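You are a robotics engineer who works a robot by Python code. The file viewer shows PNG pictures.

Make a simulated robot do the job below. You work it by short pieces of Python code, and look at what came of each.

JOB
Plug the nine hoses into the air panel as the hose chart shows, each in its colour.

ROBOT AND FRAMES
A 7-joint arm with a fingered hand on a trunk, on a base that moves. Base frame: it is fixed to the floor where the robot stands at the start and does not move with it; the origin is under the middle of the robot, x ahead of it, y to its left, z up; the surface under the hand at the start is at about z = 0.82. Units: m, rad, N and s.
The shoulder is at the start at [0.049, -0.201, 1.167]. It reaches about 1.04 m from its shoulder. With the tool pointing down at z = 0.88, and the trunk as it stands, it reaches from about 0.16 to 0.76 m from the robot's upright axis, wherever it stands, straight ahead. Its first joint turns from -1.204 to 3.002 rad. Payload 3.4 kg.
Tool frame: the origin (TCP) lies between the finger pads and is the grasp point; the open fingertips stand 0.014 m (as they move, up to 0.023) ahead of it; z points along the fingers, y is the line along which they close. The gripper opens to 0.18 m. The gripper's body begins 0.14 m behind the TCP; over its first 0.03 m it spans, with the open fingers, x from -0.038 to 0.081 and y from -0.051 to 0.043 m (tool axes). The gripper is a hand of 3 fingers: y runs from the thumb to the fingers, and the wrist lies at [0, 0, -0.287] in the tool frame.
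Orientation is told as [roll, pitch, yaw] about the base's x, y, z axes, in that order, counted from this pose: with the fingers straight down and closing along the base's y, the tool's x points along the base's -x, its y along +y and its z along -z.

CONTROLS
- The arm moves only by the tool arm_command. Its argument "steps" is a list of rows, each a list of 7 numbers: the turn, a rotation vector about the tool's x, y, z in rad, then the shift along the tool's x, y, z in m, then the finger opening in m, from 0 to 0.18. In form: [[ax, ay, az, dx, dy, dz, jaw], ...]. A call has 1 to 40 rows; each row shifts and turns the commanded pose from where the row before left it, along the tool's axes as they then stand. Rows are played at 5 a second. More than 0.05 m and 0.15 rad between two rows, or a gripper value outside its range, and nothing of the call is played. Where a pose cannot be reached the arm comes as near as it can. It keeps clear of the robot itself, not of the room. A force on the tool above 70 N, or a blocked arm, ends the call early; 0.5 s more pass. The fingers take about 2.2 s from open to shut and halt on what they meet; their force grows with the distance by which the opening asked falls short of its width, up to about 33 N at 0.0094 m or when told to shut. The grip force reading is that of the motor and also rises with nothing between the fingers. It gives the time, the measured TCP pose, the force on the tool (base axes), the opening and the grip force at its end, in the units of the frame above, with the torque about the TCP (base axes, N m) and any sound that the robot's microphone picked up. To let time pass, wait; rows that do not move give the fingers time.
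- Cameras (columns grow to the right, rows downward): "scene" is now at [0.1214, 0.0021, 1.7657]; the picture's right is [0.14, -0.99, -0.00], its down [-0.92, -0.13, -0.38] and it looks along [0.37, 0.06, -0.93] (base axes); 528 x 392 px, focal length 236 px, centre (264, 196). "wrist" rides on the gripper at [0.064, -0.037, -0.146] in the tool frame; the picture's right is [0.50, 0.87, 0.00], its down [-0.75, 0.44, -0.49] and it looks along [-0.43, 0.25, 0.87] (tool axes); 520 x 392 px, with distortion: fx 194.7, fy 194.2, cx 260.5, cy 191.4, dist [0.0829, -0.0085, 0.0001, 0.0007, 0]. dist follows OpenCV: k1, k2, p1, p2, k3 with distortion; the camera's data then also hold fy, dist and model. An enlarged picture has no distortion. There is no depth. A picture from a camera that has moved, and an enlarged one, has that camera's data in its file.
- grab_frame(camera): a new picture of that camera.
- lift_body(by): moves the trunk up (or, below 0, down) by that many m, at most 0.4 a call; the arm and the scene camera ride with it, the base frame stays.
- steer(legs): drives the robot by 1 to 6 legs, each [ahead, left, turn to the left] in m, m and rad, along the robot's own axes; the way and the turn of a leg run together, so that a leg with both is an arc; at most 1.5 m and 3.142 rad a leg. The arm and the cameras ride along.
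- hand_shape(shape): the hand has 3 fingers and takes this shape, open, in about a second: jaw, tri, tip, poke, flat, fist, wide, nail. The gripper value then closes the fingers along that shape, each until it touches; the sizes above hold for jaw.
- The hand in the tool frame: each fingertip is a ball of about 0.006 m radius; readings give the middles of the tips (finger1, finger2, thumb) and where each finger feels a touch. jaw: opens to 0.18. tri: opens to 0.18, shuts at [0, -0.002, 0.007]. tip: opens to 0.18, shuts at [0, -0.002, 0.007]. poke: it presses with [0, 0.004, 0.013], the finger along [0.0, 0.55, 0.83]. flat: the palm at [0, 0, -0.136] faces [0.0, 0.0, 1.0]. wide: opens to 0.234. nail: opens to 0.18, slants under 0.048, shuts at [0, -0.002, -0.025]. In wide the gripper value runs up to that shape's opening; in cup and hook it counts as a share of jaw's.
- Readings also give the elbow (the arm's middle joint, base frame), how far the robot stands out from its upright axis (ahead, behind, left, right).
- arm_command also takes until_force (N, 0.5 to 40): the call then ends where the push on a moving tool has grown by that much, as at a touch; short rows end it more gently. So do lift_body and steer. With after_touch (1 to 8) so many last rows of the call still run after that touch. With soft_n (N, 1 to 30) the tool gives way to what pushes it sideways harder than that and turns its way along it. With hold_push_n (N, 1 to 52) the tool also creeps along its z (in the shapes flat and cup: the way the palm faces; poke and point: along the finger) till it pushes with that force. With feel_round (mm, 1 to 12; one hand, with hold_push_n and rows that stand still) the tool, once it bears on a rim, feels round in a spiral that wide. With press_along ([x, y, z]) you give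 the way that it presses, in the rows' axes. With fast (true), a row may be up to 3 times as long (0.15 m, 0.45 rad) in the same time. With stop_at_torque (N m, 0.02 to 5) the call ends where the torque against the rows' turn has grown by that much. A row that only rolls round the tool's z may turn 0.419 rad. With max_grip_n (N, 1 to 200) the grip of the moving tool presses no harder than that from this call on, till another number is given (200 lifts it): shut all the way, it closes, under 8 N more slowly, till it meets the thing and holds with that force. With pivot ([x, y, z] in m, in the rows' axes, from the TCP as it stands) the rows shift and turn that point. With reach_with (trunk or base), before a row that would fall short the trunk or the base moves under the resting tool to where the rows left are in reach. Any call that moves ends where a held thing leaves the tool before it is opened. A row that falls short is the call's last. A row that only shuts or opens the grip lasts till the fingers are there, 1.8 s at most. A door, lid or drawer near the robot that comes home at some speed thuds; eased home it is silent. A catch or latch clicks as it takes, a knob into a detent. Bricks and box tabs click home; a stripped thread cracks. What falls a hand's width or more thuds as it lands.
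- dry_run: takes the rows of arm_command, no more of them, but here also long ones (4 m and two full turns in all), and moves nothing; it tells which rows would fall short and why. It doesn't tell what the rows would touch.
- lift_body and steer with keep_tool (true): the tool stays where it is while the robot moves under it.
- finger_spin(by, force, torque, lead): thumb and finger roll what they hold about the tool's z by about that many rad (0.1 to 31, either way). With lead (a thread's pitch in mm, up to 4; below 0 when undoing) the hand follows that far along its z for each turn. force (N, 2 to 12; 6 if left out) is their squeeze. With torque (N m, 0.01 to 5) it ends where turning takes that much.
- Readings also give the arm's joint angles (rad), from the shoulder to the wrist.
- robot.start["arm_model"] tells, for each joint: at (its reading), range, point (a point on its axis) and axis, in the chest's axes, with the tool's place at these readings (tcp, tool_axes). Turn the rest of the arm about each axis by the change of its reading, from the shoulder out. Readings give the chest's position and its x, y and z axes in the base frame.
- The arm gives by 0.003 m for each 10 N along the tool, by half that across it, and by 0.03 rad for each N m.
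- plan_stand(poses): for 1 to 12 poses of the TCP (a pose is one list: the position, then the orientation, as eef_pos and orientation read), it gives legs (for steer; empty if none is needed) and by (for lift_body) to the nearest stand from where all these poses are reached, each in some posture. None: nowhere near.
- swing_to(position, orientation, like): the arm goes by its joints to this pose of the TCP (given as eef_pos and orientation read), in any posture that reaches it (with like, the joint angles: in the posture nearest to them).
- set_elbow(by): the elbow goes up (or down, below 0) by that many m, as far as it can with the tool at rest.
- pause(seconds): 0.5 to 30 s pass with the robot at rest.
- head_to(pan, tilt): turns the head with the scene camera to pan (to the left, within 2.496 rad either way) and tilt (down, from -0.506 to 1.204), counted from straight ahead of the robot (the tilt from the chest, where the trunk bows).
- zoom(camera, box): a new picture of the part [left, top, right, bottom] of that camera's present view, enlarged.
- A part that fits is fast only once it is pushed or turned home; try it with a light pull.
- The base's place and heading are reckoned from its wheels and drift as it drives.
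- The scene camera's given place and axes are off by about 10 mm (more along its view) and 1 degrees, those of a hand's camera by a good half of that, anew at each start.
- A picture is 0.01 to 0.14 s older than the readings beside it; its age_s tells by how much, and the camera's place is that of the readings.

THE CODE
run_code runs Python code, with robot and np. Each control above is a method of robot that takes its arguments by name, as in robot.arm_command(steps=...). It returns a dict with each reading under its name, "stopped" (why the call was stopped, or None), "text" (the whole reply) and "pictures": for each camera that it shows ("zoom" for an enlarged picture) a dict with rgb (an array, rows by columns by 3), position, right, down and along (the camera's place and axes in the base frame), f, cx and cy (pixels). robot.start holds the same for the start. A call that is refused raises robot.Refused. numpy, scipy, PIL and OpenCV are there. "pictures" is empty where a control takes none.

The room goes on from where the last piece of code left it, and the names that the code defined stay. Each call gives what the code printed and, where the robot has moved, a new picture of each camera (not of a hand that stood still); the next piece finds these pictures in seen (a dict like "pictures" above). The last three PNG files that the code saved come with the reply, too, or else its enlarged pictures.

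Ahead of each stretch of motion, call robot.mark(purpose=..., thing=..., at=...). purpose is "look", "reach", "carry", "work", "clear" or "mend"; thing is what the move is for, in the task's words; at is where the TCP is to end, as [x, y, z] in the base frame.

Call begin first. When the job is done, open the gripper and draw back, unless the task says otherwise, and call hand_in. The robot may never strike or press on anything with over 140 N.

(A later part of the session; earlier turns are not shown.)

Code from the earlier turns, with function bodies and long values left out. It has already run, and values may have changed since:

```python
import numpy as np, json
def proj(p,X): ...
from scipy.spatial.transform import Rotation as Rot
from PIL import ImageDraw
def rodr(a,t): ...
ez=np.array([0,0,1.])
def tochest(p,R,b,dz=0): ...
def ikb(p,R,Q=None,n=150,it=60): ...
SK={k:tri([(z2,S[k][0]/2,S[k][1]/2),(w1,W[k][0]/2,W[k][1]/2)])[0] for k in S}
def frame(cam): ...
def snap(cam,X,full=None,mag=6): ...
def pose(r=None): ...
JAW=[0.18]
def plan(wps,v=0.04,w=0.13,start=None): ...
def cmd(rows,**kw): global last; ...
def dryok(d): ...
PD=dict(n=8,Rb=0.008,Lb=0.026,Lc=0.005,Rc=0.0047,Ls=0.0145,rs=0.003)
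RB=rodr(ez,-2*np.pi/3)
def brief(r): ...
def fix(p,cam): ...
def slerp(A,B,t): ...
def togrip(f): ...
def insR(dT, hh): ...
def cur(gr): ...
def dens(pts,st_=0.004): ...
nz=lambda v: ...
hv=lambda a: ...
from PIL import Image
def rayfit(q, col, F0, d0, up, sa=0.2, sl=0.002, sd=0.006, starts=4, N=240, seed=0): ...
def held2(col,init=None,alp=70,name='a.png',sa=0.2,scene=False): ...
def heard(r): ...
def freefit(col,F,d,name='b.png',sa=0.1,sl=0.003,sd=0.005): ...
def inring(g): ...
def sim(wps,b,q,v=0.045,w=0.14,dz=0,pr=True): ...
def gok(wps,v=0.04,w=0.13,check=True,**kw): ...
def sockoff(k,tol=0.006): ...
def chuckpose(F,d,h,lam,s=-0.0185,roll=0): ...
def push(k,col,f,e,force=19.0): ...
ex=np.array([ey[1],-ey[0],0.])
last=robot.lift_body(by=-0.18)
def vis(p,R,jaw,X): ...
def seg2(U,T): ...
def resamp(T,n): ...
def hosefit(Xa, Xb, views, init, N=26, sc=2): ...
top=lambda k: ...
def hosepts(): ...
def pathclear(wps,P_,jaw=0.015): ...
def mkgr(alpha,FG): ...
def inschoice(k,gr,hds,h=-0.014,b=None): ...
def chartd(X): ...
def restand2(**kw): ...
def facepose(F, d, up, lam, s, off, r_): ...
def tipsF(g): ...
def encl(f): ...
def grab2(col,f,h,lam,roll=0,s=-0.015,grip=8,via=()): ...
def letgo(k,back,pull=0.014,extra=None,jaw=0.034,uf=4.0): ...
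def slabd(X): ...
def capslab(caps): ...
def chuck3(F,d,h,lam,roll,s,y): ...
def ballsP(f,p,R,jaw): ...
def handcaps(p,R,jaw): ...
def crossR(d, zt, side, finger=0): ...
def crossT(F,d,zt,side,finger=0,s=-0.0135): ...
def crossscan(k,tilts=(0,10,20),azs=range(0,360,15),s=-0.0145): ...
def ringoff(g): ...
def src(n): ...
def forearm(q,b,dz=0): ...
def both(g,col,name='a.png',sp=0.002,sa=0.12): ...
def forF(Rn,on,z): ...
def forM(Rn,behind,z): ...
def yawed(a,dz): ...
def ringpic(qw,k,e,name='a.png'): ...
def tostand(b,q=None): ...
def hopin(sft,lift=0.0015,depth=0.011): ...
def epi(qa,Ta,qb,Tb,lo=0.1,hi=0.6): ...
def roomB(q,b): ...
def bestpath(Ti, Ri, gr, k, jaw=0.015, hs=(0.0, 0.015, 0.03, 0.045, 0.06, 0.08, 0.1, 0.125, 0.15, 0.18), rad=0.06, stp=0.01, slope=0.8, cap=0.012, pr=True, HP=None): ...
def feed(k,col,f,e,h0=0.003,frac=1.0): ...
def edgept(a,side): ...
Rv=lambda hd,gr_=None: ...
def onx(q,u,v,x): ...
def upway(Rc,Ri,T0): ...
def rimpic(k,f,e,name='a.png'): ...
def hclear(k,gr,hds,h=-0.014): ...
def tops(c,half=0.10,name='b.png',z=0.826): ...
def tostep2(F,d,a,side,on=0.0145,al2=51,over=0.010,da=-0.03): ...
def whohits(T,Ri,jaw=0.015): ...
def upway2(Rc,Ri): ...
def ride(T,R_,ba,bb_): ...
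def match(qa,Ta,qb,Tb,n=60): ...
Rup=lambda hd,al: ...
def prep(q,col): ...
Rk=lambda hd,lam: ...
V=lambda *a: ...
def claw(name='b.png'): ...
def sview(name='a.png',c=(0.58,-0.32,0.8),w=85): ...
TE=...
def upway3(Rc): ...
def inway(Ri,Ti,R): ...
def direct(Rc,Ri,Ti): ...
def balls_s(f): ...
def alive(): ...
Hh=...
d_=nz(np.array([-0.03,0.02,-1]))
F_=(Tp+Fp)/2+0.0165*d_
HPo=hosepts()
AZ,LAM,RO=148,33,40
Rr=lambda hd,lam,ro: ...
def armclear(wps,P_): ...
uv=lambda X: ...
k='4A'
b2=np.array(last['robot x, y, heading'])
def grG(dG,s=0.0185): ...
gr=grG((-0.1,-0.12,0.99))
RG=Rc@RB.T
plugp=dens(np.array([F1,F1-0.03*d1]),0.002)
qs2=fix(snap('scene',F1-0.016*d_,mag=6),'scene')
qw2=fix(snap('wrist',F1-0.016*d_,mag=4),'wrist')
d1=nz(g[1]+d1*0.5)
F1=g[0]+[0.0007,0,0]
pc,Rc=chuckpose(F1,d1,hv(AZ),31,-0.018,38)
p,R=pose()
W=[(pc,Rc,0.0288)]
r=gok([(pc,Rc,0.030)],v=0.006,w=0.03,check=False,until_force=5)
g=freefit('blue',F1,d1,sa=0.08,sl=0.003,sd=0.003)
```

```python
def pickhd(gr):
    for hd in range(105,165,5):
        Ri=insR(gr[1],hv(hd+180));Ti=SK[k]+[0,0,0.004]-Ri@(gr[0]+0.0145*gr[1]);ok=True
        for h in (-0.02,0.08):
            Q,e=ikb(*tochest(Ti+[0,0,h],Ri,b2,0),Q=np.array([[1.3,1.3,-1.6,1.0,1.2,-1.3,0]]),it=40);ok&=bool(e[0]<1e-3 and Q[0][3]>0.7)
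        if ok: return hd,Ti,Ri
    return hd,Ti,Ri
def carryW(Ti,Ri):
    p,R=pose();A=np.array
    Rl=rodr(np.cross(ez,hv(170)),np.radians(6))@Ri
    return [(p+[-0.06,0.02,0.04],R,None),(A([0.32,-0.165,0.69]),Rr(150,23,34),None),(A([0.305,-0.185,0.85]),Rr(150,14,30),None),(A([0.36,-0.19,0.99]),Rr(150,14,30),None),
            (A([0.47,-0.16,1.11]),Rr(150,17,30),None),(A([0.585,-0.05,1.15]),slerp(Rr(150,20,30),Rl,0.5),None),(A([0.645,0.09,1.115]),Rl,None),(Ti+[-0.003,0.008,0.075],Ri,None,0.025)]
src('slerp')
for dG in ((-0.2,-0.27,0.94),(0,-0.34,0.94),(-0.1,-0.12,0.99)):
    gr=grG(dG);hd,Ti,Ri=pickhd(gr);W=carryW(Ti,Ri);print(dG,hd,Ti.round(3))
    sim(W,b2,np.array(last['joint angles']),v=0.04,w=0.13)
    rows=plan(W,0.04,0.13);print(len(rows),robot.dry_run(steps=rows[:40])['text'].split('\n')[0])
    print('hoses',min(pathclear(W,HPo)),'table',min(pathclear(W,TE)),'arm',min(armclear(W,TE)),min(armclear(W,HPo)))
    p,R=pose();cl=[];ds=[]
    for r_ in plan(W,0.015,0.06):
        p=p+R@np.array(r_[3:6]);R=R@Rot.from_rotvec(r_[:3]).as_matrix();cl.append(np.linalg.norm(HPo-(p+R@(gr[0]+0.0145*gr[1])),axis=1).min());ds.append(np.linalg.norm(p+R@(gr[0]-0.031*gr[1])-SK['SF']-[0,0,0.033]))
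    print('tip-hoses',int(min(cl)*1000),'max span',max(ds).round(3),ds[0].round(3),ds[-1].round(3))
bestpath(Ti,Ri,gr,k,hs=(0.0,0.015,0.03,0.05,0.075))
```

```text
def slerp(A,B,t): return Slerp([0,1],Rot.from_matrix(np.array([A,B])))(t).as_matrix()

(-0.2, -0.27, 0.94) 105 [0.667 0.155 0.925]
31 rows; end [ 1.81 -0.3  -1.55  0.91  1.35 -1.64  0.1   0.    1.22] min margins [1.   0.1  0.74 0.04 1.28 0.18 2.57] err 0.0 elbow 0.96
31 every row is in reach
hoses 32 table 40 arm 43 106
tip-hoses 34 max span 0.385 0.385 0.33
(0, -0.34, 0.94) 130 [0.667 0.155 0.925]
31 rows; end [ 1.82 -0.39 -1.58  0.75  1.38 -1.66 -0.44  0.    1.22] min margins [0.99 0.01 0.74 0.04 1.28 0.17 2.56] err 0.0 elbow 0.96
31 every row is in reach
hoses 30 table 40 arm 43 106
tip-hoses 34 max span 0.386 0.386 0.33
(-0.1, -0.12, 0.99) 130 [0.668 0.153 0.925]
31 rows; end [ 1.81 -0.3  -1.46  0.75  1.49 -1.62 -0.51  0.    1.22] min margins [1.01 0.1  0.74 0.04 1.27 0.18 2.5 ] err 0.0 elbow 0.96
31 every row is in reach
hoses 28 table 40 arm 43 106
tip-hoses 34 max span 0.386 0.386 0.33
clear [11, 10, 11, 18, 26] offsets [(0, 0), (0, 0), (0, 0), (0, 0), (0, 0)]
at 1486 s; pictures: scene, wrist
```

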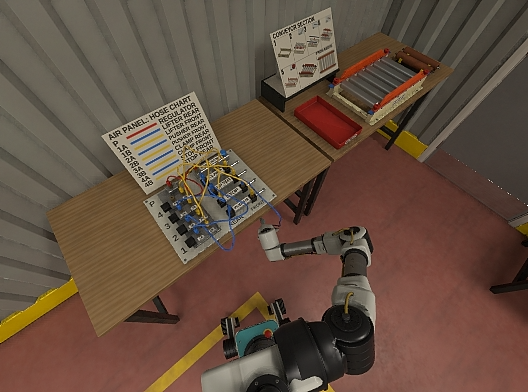

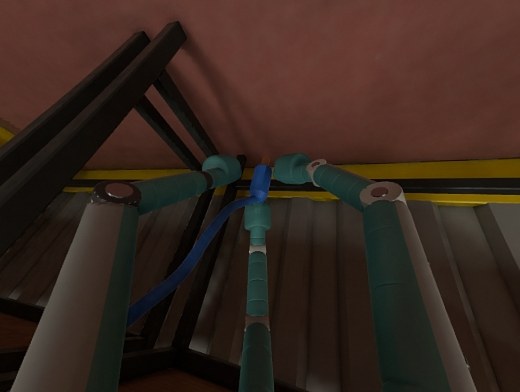

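```python
def carryW(Ti,Ri):
    p,R=pose();A=np.array
    Rl=rodr(np.cross(ez,hv(170)),np.radians(6))@Ri
    return [(p+[-0.06,0.02,0.04],R,None),(A([0.32,-0.165,0.69]),Rr(150,23,34),None),(A([0.312,-0.19,0.85]),Rr(150,13,30),None),(A([0.385,-0.2,0.985]),Rr(150,11,30),None),
            (A([0.49,-0.16,1.11]),Rr(150,15,30),None),(A([0.59,-0.05,1.15]),slerp(Rr(150,20,30),Rl,0.5),None),(A([0.645,0.09,1.115]),Rl,None),(Ti+[-0.003,0.006,0.06],Ri,None,0.025)]
r=cmd([[0]*6+[0.0]],max_grip_n=7);brief(r)
f=held2('blue',init=(g[0],nz(g[1]+0.4*pose()[1][:,2])),name='c.png');bs=balls_s(f);print('balls',bs.round(4),bs.mean())
if alive() and -0.0225<bs.mean()<-0.0135:
    gr=togrip(f);hd,Ti,Ri=pickhd(gr);print('hd',hd);W=carryW(Ti,Ri)
    robot.mark(purpose='carry',thing='blue hose plug to 4A',at=Ti.tolist())
    r=gok(W,v=0.04,w=0.13);brief(r)
    if alive():
        f=held2('blue',init=cur(gr),name='c.png',sa=0.15);e=sockoff(k,0.008)
        f,off=feed(k,'blue',f,e)
        if off[2]<-0.004 and np.linalg.norm(off[:2])<0.003:
            robot.mark(purpose='work',thing='push blue plug into 4A',at=(pose()[0]-[0,0,0.012]).tolist())
            print('snap',push(k,'blue',f,e))
print(last['clock'])
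```

```text
p [0.4311, -0.1777, 0.5412] F [0.0, -0.1, 1.1] T [-0.03, -0.01, 0.05] w 0.0125 g 7.0
  tipsG [[0.2, -13.0, 7.0], [10.0, 5.9, 6.9], [-9.3, 5.6, 7.1]]
  > mean force: [-0.09, 0.06, 0.01]
  touchG [[0.5, -8.4, 7.4], [5.9, 3.5, 6.1], [-6.8, 2.6, 7.4]]
scores [18.0, 17.9, 17.9, 17.9] ang [0.  0.1 0.1 0.1] k 0.97 | tilt 20.3 G: F [-1.9 -2.  22.3] alpha 82.4 side -9.5 ball dist [13.  10.7 11.5] ball s [-13.9 -18.1 -14.6]
balls [-0.0139 -0.0181 -0.0146] -0.015510713823468894
hd 105
went 31 rows; err mm [ 2.9 -0.5  1.5] deg [0.  0.3 0.2] F [-0.7, 0.1, -0.3] stop None q [1.78, -0.243, -1.518, 0.911, 1.44, -1.587, 0.045]
  p [0.6672, 0.1581, 0.9837] F [-0.7, 0.1, -0.3] T [0.0, 0.01, -0.01] w 0.0121 g 7.2
  tipsG [[0.6, -11.9, 7.0], [10.1, 5.6, 7.1], [-9.3, 5.6, 7.1]]
  touchG [[1.3, -7.9, 7.3], [8.4, 3.1, 7.0], [-6.4, 4.1, 6.8]]
scores [22.1, 22.1, 22.1, 22.1] ang [0.  0.  0.1 0.1] k 0.972 | tilt 0.4 G: F [-1.7 -2.4 21.7] alpha 82.7 side -10.0 ball dist [11.3 10.8 11.9] ball s [-13.5 -17.3 -13.9]

socket offset mm [0.6 0.7 0. ] ['4A'] [1]
went 7 rows; err mm [-2.7 -0.3 -0.3] deg [-0.  -0.5 -0.1] F [0.4, -0.4, 0.0] stop None q [1.681, -0.206, -1.552, 0.972, 1.377, -1.527, 0.079]
scores [22.5, 21.9, 21.9, 21.7] ang [0.  0.4 0.5 0.6] k 0.975 | tilt 0.8 G: F [-2.7 -2.  22. ] alpha 82.3 side -10.0 ball dist [11.8 11.3 10.9] ball s [-14.  -17.8 -14.4]
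tip off [-3.8 -0.9  2.4]
went 6 rows; err mm [ 0.8  0.5 10.8] deg [-0.1  0.  -0. ] F [-0.2, 0.2, 1.9] stop stopped in row 6: the force on the tool changed by as much as was asked; the commanded pose now lies on the row's line, as far along as the tool got q [1.676, -0.223, -1.55, 0.935, 1.374, -1.522, 0.059]
  p [0.6692, 0.1535, 0.9186] F [-0.2, 0.2, 1.9] T [0.01, 0.0, 0.0] w 0.0121 g 6.5
  tipsG [[0.6, -11.9, 7.0], [10.1, 5.6, 7.1], [-9.3, 5.6, 7.1]]
  touchG [[1.0, -7.6, 7.0], [6.9, 3.6, 7.2], [-6.4, 2.8, 6.6]]
  > stopped in row 6: the force on the tool changed by as much as was asked; the commanded pose now lies on the row's line, as far along as the tool got
scores [24.8, 24.7, 24.7, 24.7] ang [0.  0.1 0.  0.1] k 0.973 | tilt 0.9 G: F [-2.1 -1.8 22.2] alpha 82.0 side -9.3 ball dist [12.1 10.8 11.1] ball s [-13.9 -17.8 -14.6]
tip off mm [1.1 0.4 0.8]
1498.7
at 1499 s; pictures: scene, wrist, c.png, b.png, a.png
```

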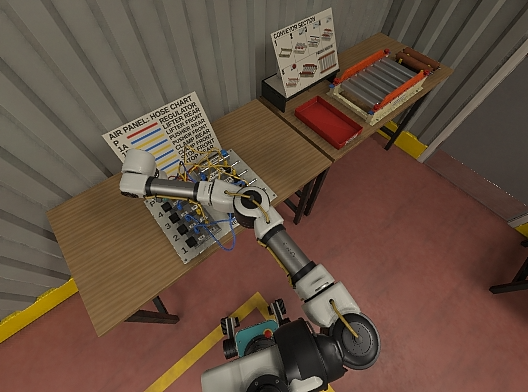

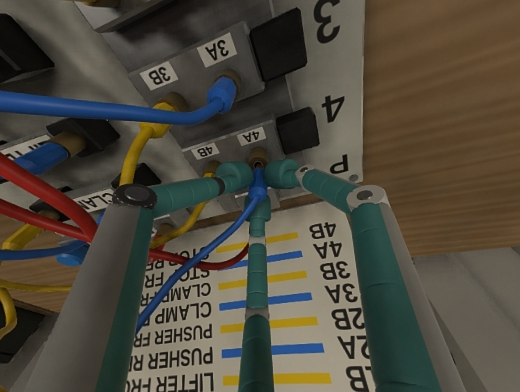

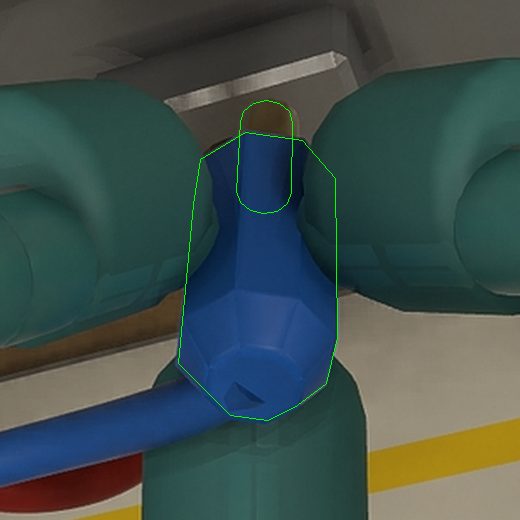

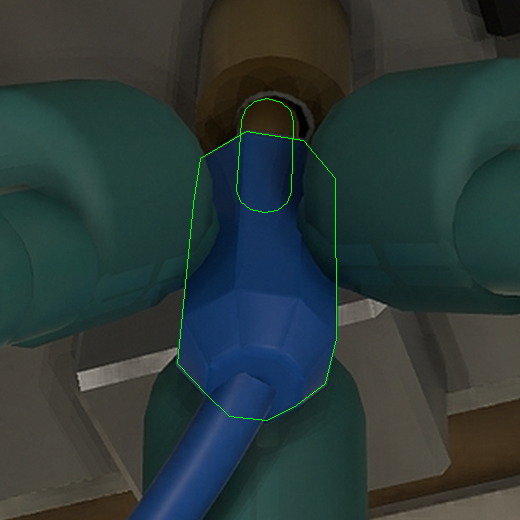

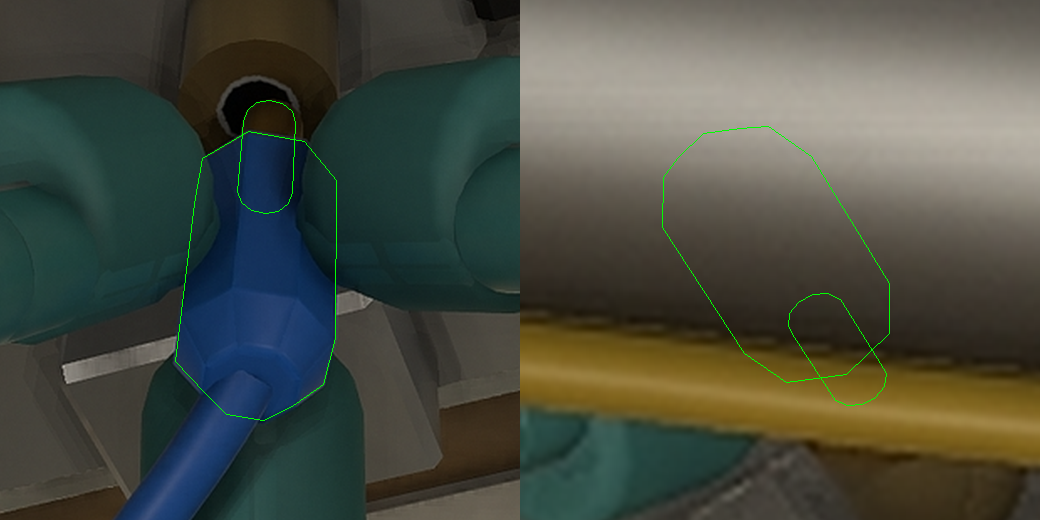

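```python
gr=togrip(f);robot.mark(purpose='work',thing='blue plug into 4A',at=(pose()[0]-[0,0,0.014]).tolist())
r=hopin(np.array([-0.0017,-0.0010,0]),lift=0.0012)
f=held2('blue',init=cur(gr),sa=0.08,name='b.png');off=f[0]+0.0142*f[1]-SK[k]-e;print('tip off',(off*1000).round(1))
if off[2]<-0.004 and np.linalg.norm(off[:2])<0.003:
    sn=push(k,'blue',f,e);print('snap',sn)
    f=held2('blue',init=cur(gr),sa=0.08,name='c.png');print('F-SK',((f[0]-SK[k]-e)*1000).round(1))
else: qr,tz=rimpic(k,f,e)
```

```text
landed off mm [0.4 0.6 0. ]
went 4 rows; err mm [-1.1  1.4  3.9] deg [-0. -0.  0.] F [1.4, -0.1, -2.7] stop stopped in row 4: the force on the tool changed by as much as was asked; the commanded pose now lies on the row's line, as far along as the tool got q [1.665, -0.213, -1.55, 0.958, 1.363, -1.52, 0.072]
  p [0.666, 0.1533, 0.9114] F [1.4, -0.1, -2.7] T [-0.01, 0.0, 0.02] w 0.0121 g 6.9
  tipsG [[0.6, -11.9, 7.0], [10.1, 5.6, 7.1], [-10.1, 5.6, 5.6]]
  touchG [[1.0, -7.6, 7.1], [6.9, 4.0, 6.6], [-6.2, 3.2, 6.4]]
  > stopped in row 4: the force on the tool changed by as much as was asked; the commanded pose now lies on the row's line, as far along as the tool got
scores [19.3, 19.3, 19.3, 19.2] ang [0.  0.1 0.2 0.2] k 0.972 | tilt 0.3 G: F [-2.3 -1.9 22.7] alpha 82.7 side -9.2 ball dist [12.  11.  11.9] ball s [-14.6 -18.2 -16.5]
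tip off [-2.2  0.  -6.9]
went 10 rows; err mm [-0.6 -1.2  8.9] deg [0.2 0.3 0.1] F [-3.8, 0.0, 14.1] stop None q [1.646, -0.222, -1.555, 0.939, 1.346, -1.504, 0.063]
  p [0.6665, 0.1522, 0.9013] F [-3.8, 0.0, 14.1] T [-0.02, 0.03, 0.02] w 0.0131 g 7.0
  tipsG [[0.4, -12.0, 7.1], [10.1, 5.6, 7.1], [-9.0, 5.6, 5.7]]
  touchG [[0.3, -8.3, 6.4], [7.7, 3.7, 5.5], [-7.3, 2.9, 5.3]]
  > heard: snap
went down mm 10.1 of 8.0
snap True
scores [18.5, 18.5, 18.3, 18.3] ang [0.  0.1 0.  0.1] k 0.976 | tilt 2.3 G: F [-1.6 -3.6 19.3] alpha 81.7 side -11.8 ball dist [10.1 11.4 12.6] ball s [-11.  -15.5 -13. ]
F-SK [-2.   0.9  0.4]
at 1504 s; pictures: scene, wrist, b.png, c.png
```

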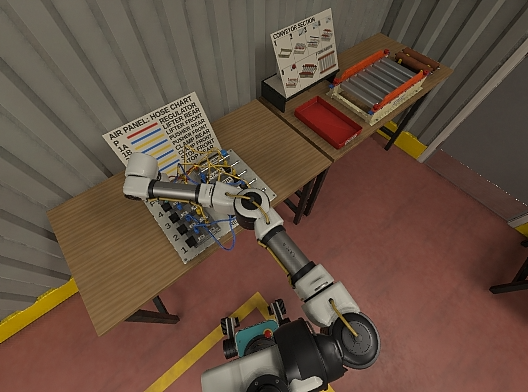

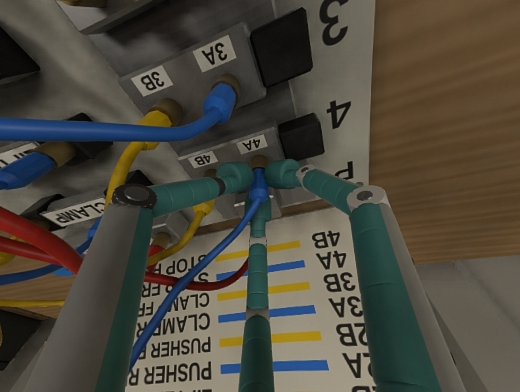

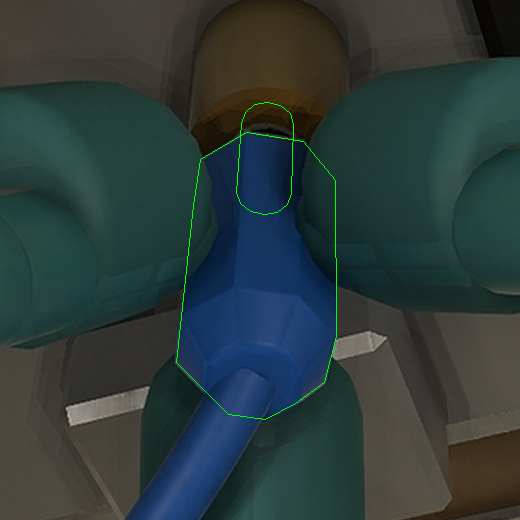

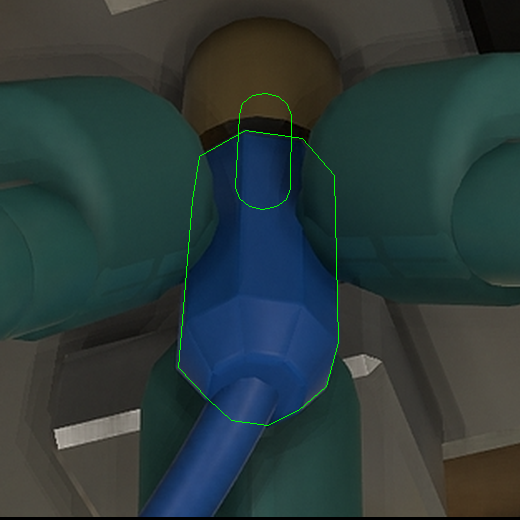

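```python
p,R=pose();back=0.03*hv(105)
Rb_=rodr(np.cross(ez,hv(160)),np.radians(6))@R
extra=[(p+np.array([-0.035,0.055,0.125]),Rb_,0.03)]
W=[(p+[0,0,0.013],R,0.027),(p+0.35*back+[0,0,0.037],R,0.027),(p+back+[0,0,0.073],R,0.027)]+[(a[0]+[0,0,0.0],a[1],a[2]) for a in extra]
print(pathclear(W,HPo,0.027),robot.dry_run(steps=plan(W,0.025,0.1))['text'].split('\n')[0])
r=letgo(k,back,pull=0.013,jaw=0.027,extra=extra);brief(r)
qw=fix(frame('wrist'),'wrist');Image.fromarray(qw['rgb']).resize((1040,784),Image.BICUBIC).save('a.png')
sview('b.png',c=(0.58,0.0,0.95),w=70)
```

```text
[15, 16, 19, 21, 27, 32, 39, 45, 53, 61, 70] every row is in reach
pull: F [-3.0, -1.5, -4.3] rose mm 3.4 ['mean force: [-1.78, -0.81, -2.6]']
went 6 rows; err mm [-0.4 -3.   1.8] deg [-0.1 -0.2 -0.1] F [0.1, -0.1, -0.5] stop None q [1.813, -0.208, -1.461, 1.182, 1.365, -1.656, 0.269]
heard []
  p [0.6311, 0.2042, 1.0281] F [0.1, -0.1, -0.5] T [0.01, -0.01, 0.02] w 0.0304 g 0.0
  tipsG [[-0.4, -21.6, 6.9], [18.6, 11.3, 7.7], [-18.8, 10.6, 7.5]]
at 1513 s; pictures: scene, wrist, a.png, b.png
```

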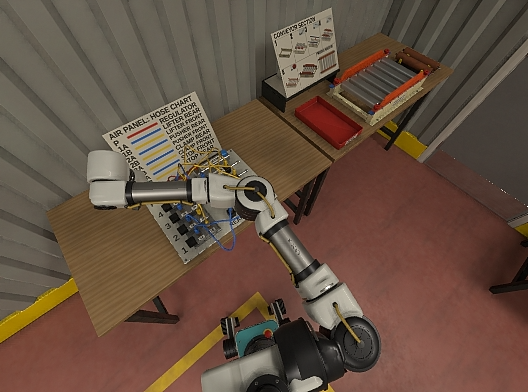

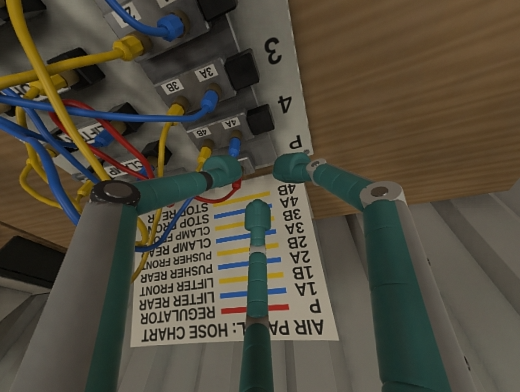

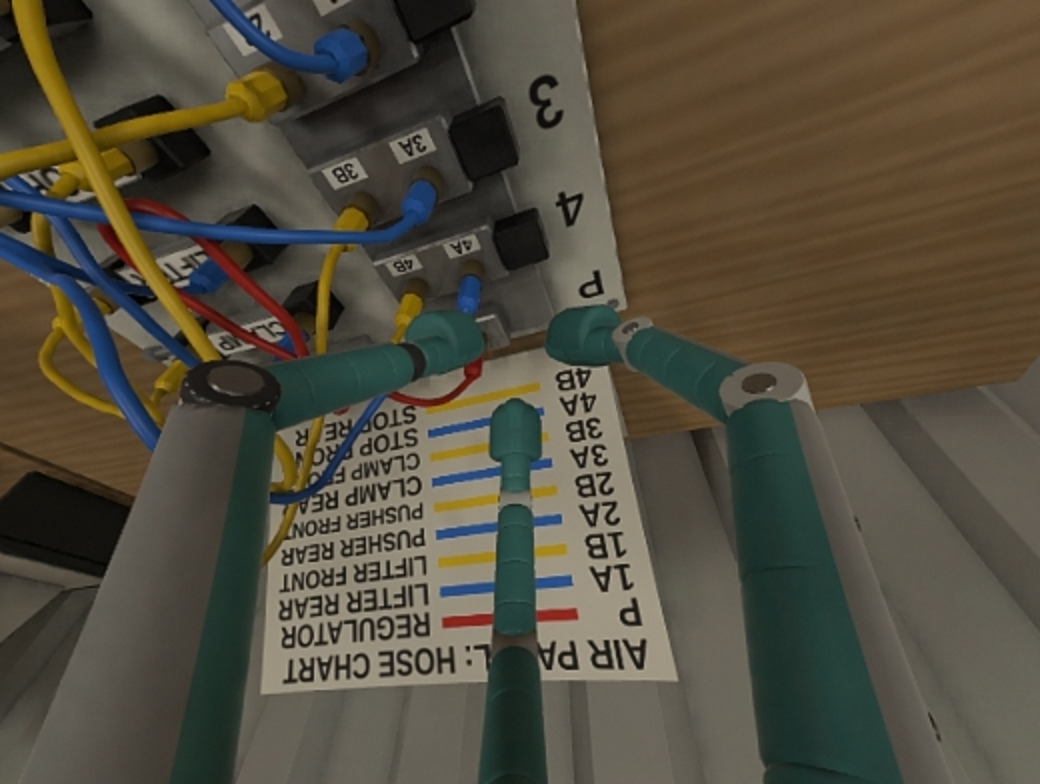

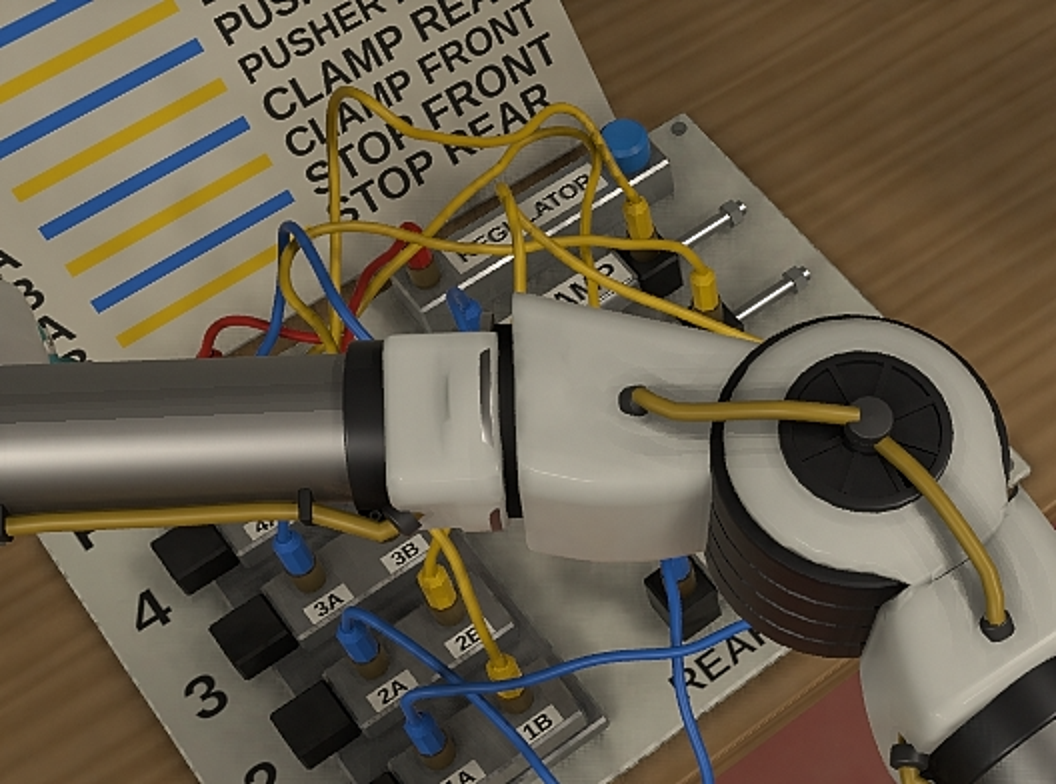

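```python
def seatpics(cam,keys,name,half=0.028,size=260):
    qf=fix(frame(cam),cam);n=len(keys);cols_=min(5,n);W_=Image.new('RGB',(size*cols_,size*((n+cols_-1)//cols_)))
    for i,a in enumerate(keys):
        X_=SK[a]+[0,0,0.008];q_=snap(cam,X_,full=qf,mag=6)
        if q_ is None: continue
        q_=fix(q_,cam);hp=half*q_['f']/((X_-q_['position'])@q_['along']);u=proj(q_,X_)
        im=Image.fromarray(np.clip((q_['rgb']/255.)**0.7*255,0,255).astype(np.uint8)).transform((size,size),Image.EXTENT,(u[0]-hp,u[1]-hp,u[0]+hp,u[1]+hp),Image.BICUBIC)
        ImageDraw.Draw(im).text((4,4),a,fill='lime');W_.paste(im,((i%cols_)*size,(i//cols_)*size))
    W_.save(name)
seatpics('wrist',['P','4A','4B','3A','3B','2A','2B','CR','LR','SR'],'a.png')
```

```text
at 1513 s; pictures: a.png
```

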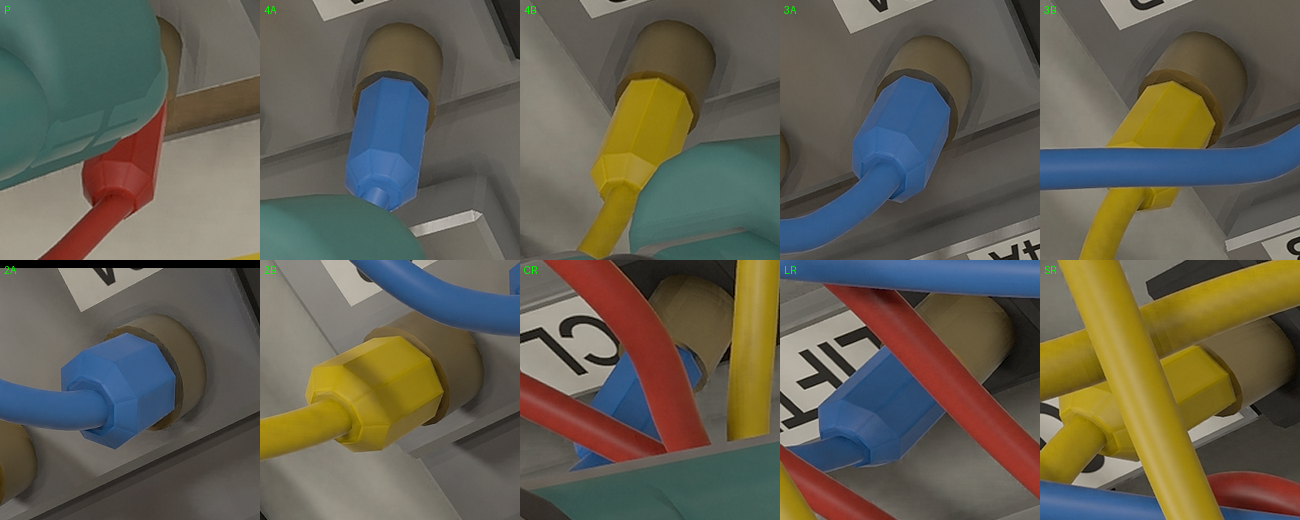

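```python
p,R=pose();A=np.array
W=[(A([0.585,0.17,1.15]),slerp(R,Rr(150,18,30),0.4),0.042),(A([0.50,-0.03,1.19]),Rr(150,15,30),0.05),(A([0.42,-0.22,1.14]),Rr(165,14,20),0.06),(A([0.385,-0.31,1.06]),Rr(190,16,20),0.06)]
sim(W,b2,np.array(last['joint angles']),v=0.04,w=0.13)
d=robot.dry_run(steps=plan(W,0.04,0.13));print(d['text'].split('\n')[0],'hoses',pathclear(W,HPo,0.05),'arm',min(armclear(W,HPo)))
if dryok(d):
    robot.mark(purpose='clear',thing='air panel',at=W[-1][0].tolist())
    r=gok(W,v=0.04,w=0.13,check=False);brief(r);print(heard(r))
    sview('a.png',c=(0.59,0.0,0.93),w=60)
    seatpics('wrist',['PF','SF','LF','CF','PR','SR','LR','CR','REG','1B'],'b.png')
    seatpics('scene',['P','4A','4B','3A','3B','2A','2B','1A','1B','REG','PF','SF','LF','CF','PR','SR','LR','CR'],'c.png',half=0.032)
```

```text
18 rows; end [ 1.63  1.13 -1.08  1.92  1.64 -1.74 -1.45  0.    1.18] min margins [0.97 0.2  1.15 0.59 1.2  0.01 1.55] err 0.0 elbow 1.18
every row is in reach hoses [76, 89, 96, 103, 111, 119, 126, 133, 137, 141, 142, 143, 139, 133, 128, 123, 120, 118, 118, 117, 114, 114, 115, 117, 120, 124, 129, 134, 141, 147, 155, 156, 158, 160, 162, 165, 168, 171, 175, 177, 179, 181, 183, 184, 186, 188, 191] arm 220
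went 18 rows; err mm [-0.1  1.3 -2.8] deg [-0.3  0.5  0. ] F [0.2, 0.0, -0.4] stop None q [1.943, 1.178, -1.445, 1.955, 1.73, -1.604, -1.445]
  p [0.3849, -0.3087, 1.0572] F [0.2, 0.0, -0.4] T [0.0, -0.01, -0.01] w 0.0582 g 0.0
  tipsG [[-0.7, -36.4, 7.5], [30.8, 18.0, 7.6], [-31.0, 18.6, 7.1]]
[]
at 1518 s; pictures: scene, wrist, a.png, b.png, c.png
```

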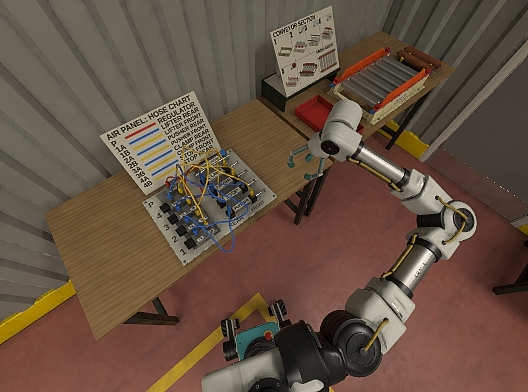

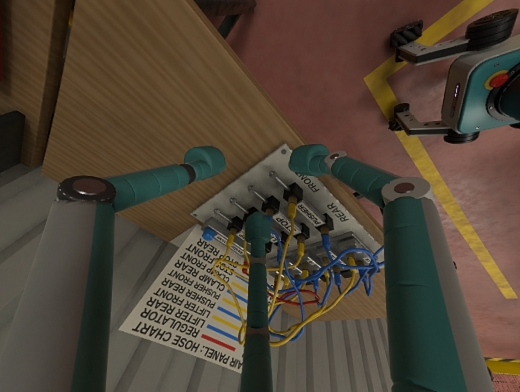

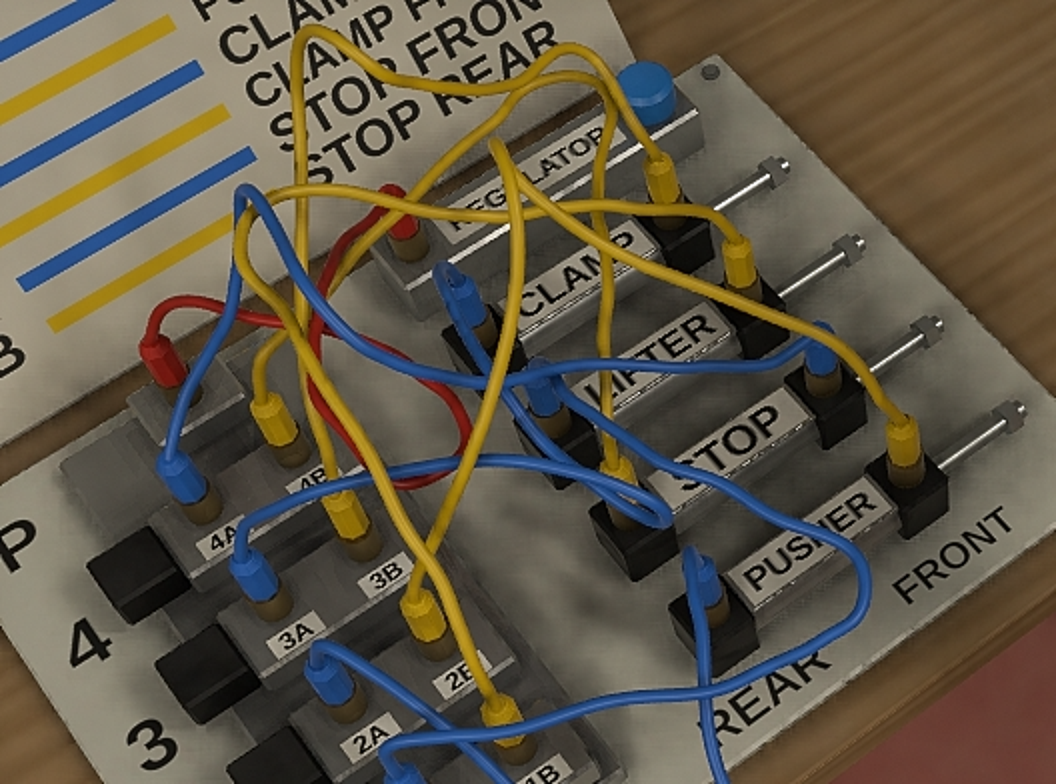

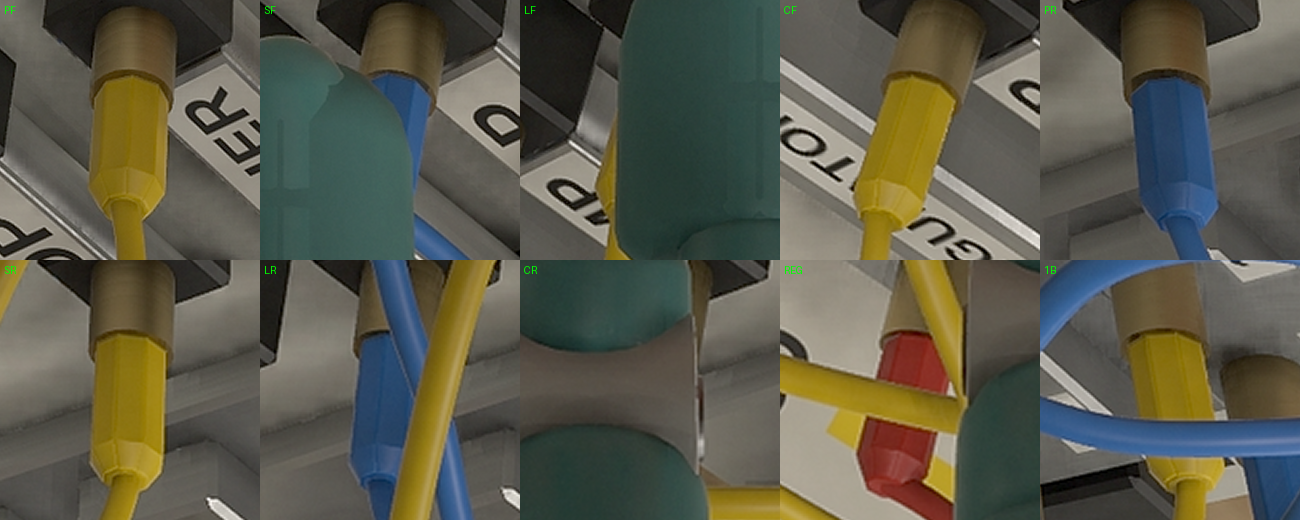

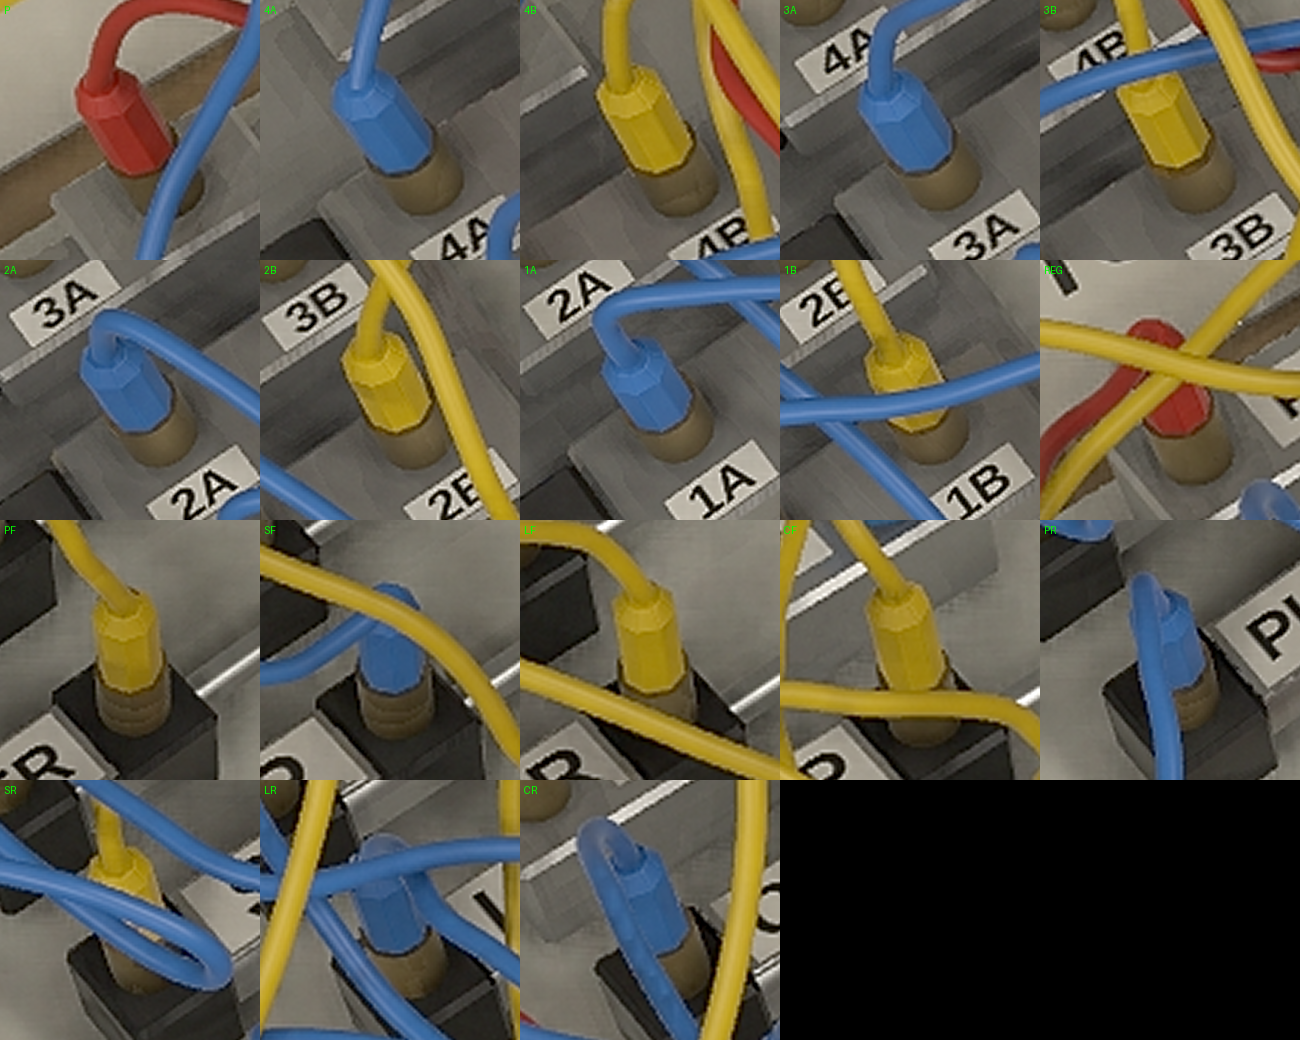

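```python
seatpics('wrist',['PR','SF','PF'],'a.png',half=0.018,size=430)
for a,col in (('PR','blue'),('PF','yellow'),('SR','yellow'),('CF','yellow'),('LR','blue')):
    q_=fix(snap('wrist',SK[a]+[0,0,0.012],mag=6),'wrist');ff=rayfit(q_,col,SK[a],-ez,ex,sa=0.05,sl=0.004,sd=0.001,starts=2);print(a,((ff[0]-SK[a])*1000).round(1),ff[1].round(2))
sview('b.png',c=(0.84,0.02,0.98),w=62);sview('c.png',c=(0.52,0.02,0.9),w=72)
```

```text
scores [22.1, 22.0] ang [0. 0.] PR [ 0.5  1.4 -0.3] [ 0.03  0.02 -1.  ]
scores [16.9, 16.8] ang [0.  0.1] PF [-0.8 -0.8 -1.2] [-0.03 -0.05 -1.  ]
scores [22.3, 22.1] ang [0. 0.] SR [-0.6 -0.8 -1.5] [-0.03 -0.03 -1.  ]
scores [18.0, 17.9] ang [0. 0.] CF [-0.8 -0.5 -1.2] [-0.03 -0.04 -1.  ]
scores [4.4, 3.6] ang [0.  1.3] LR [-0.9  0.2 -0.7] [ 0.02 -0.   -1.  ]
at 1518 s; pictures: a.png, b.png, c.png
```

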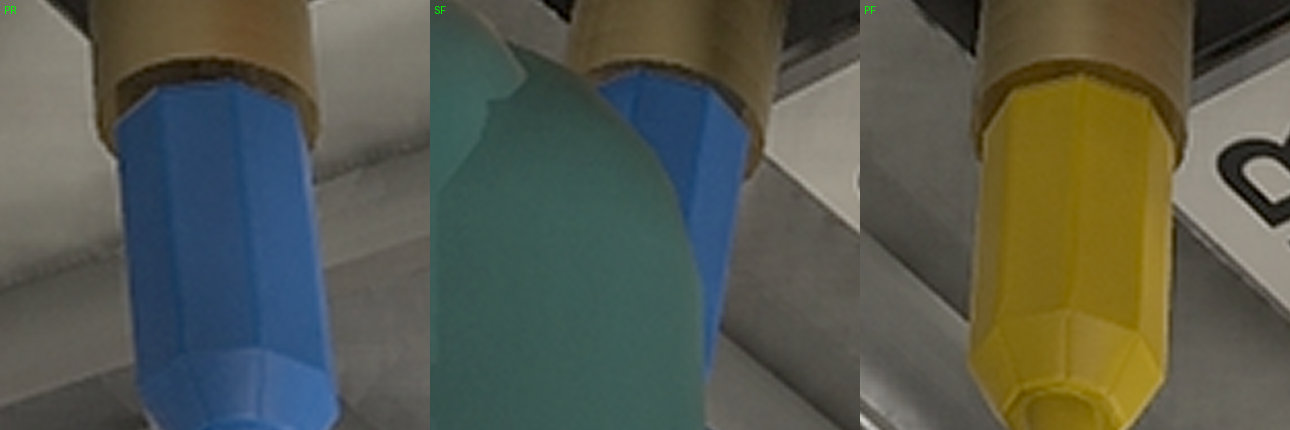

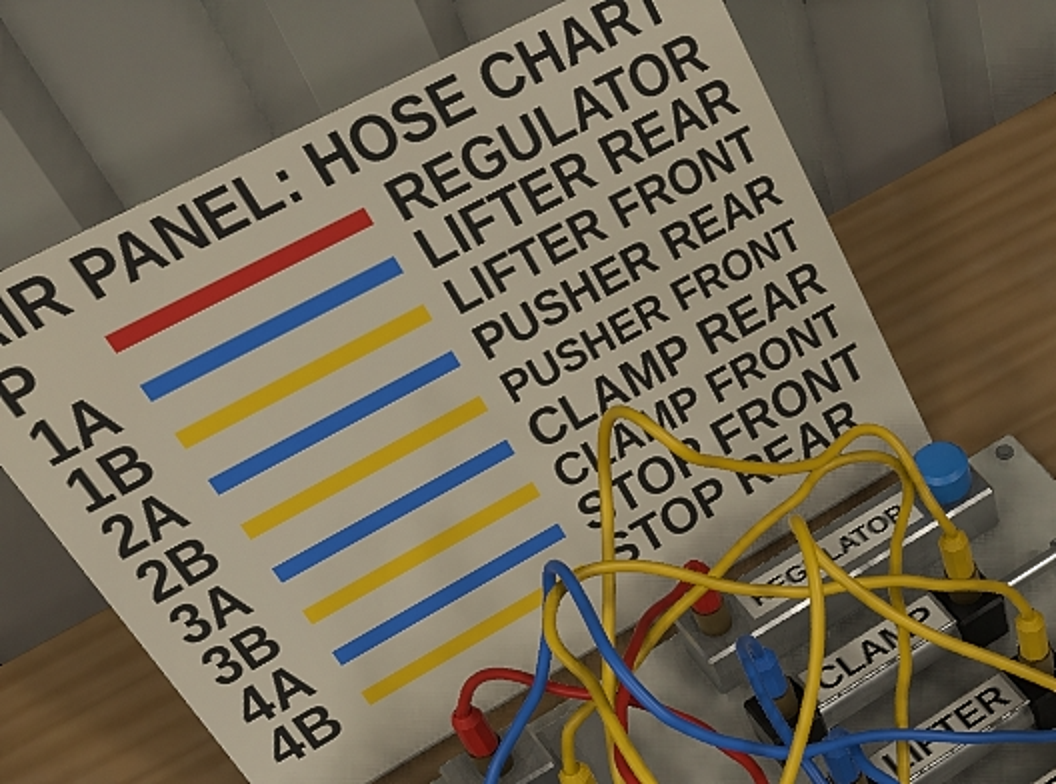

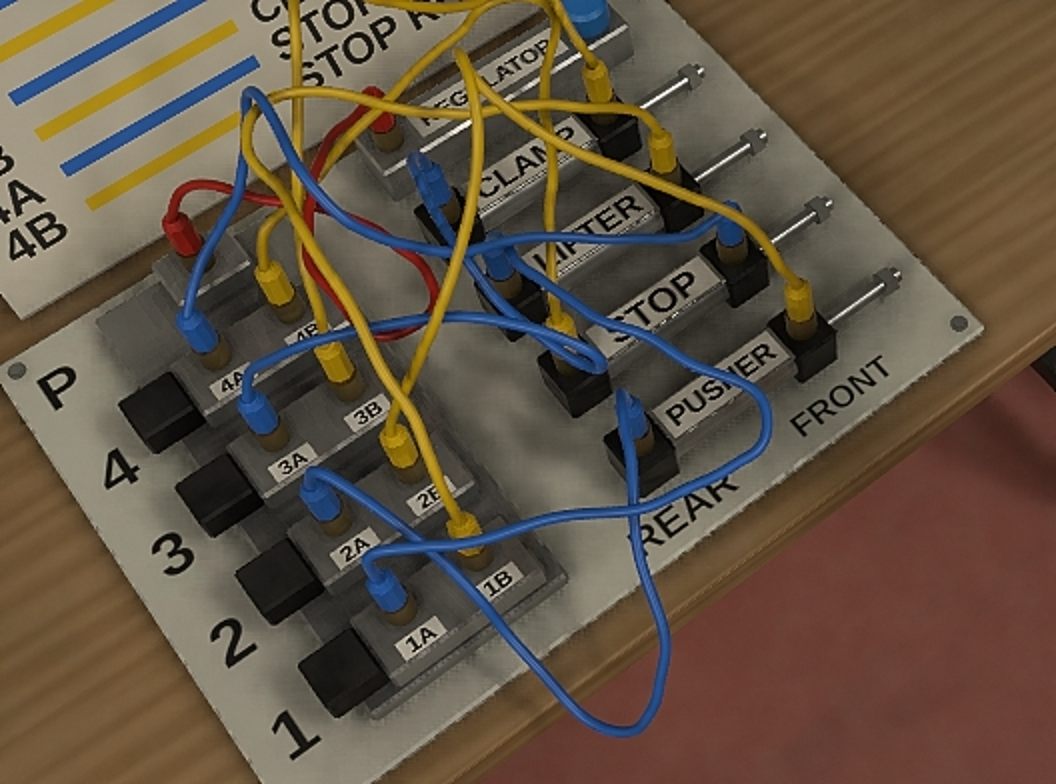

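Request:
hand_in()

```text
Handed in.
```

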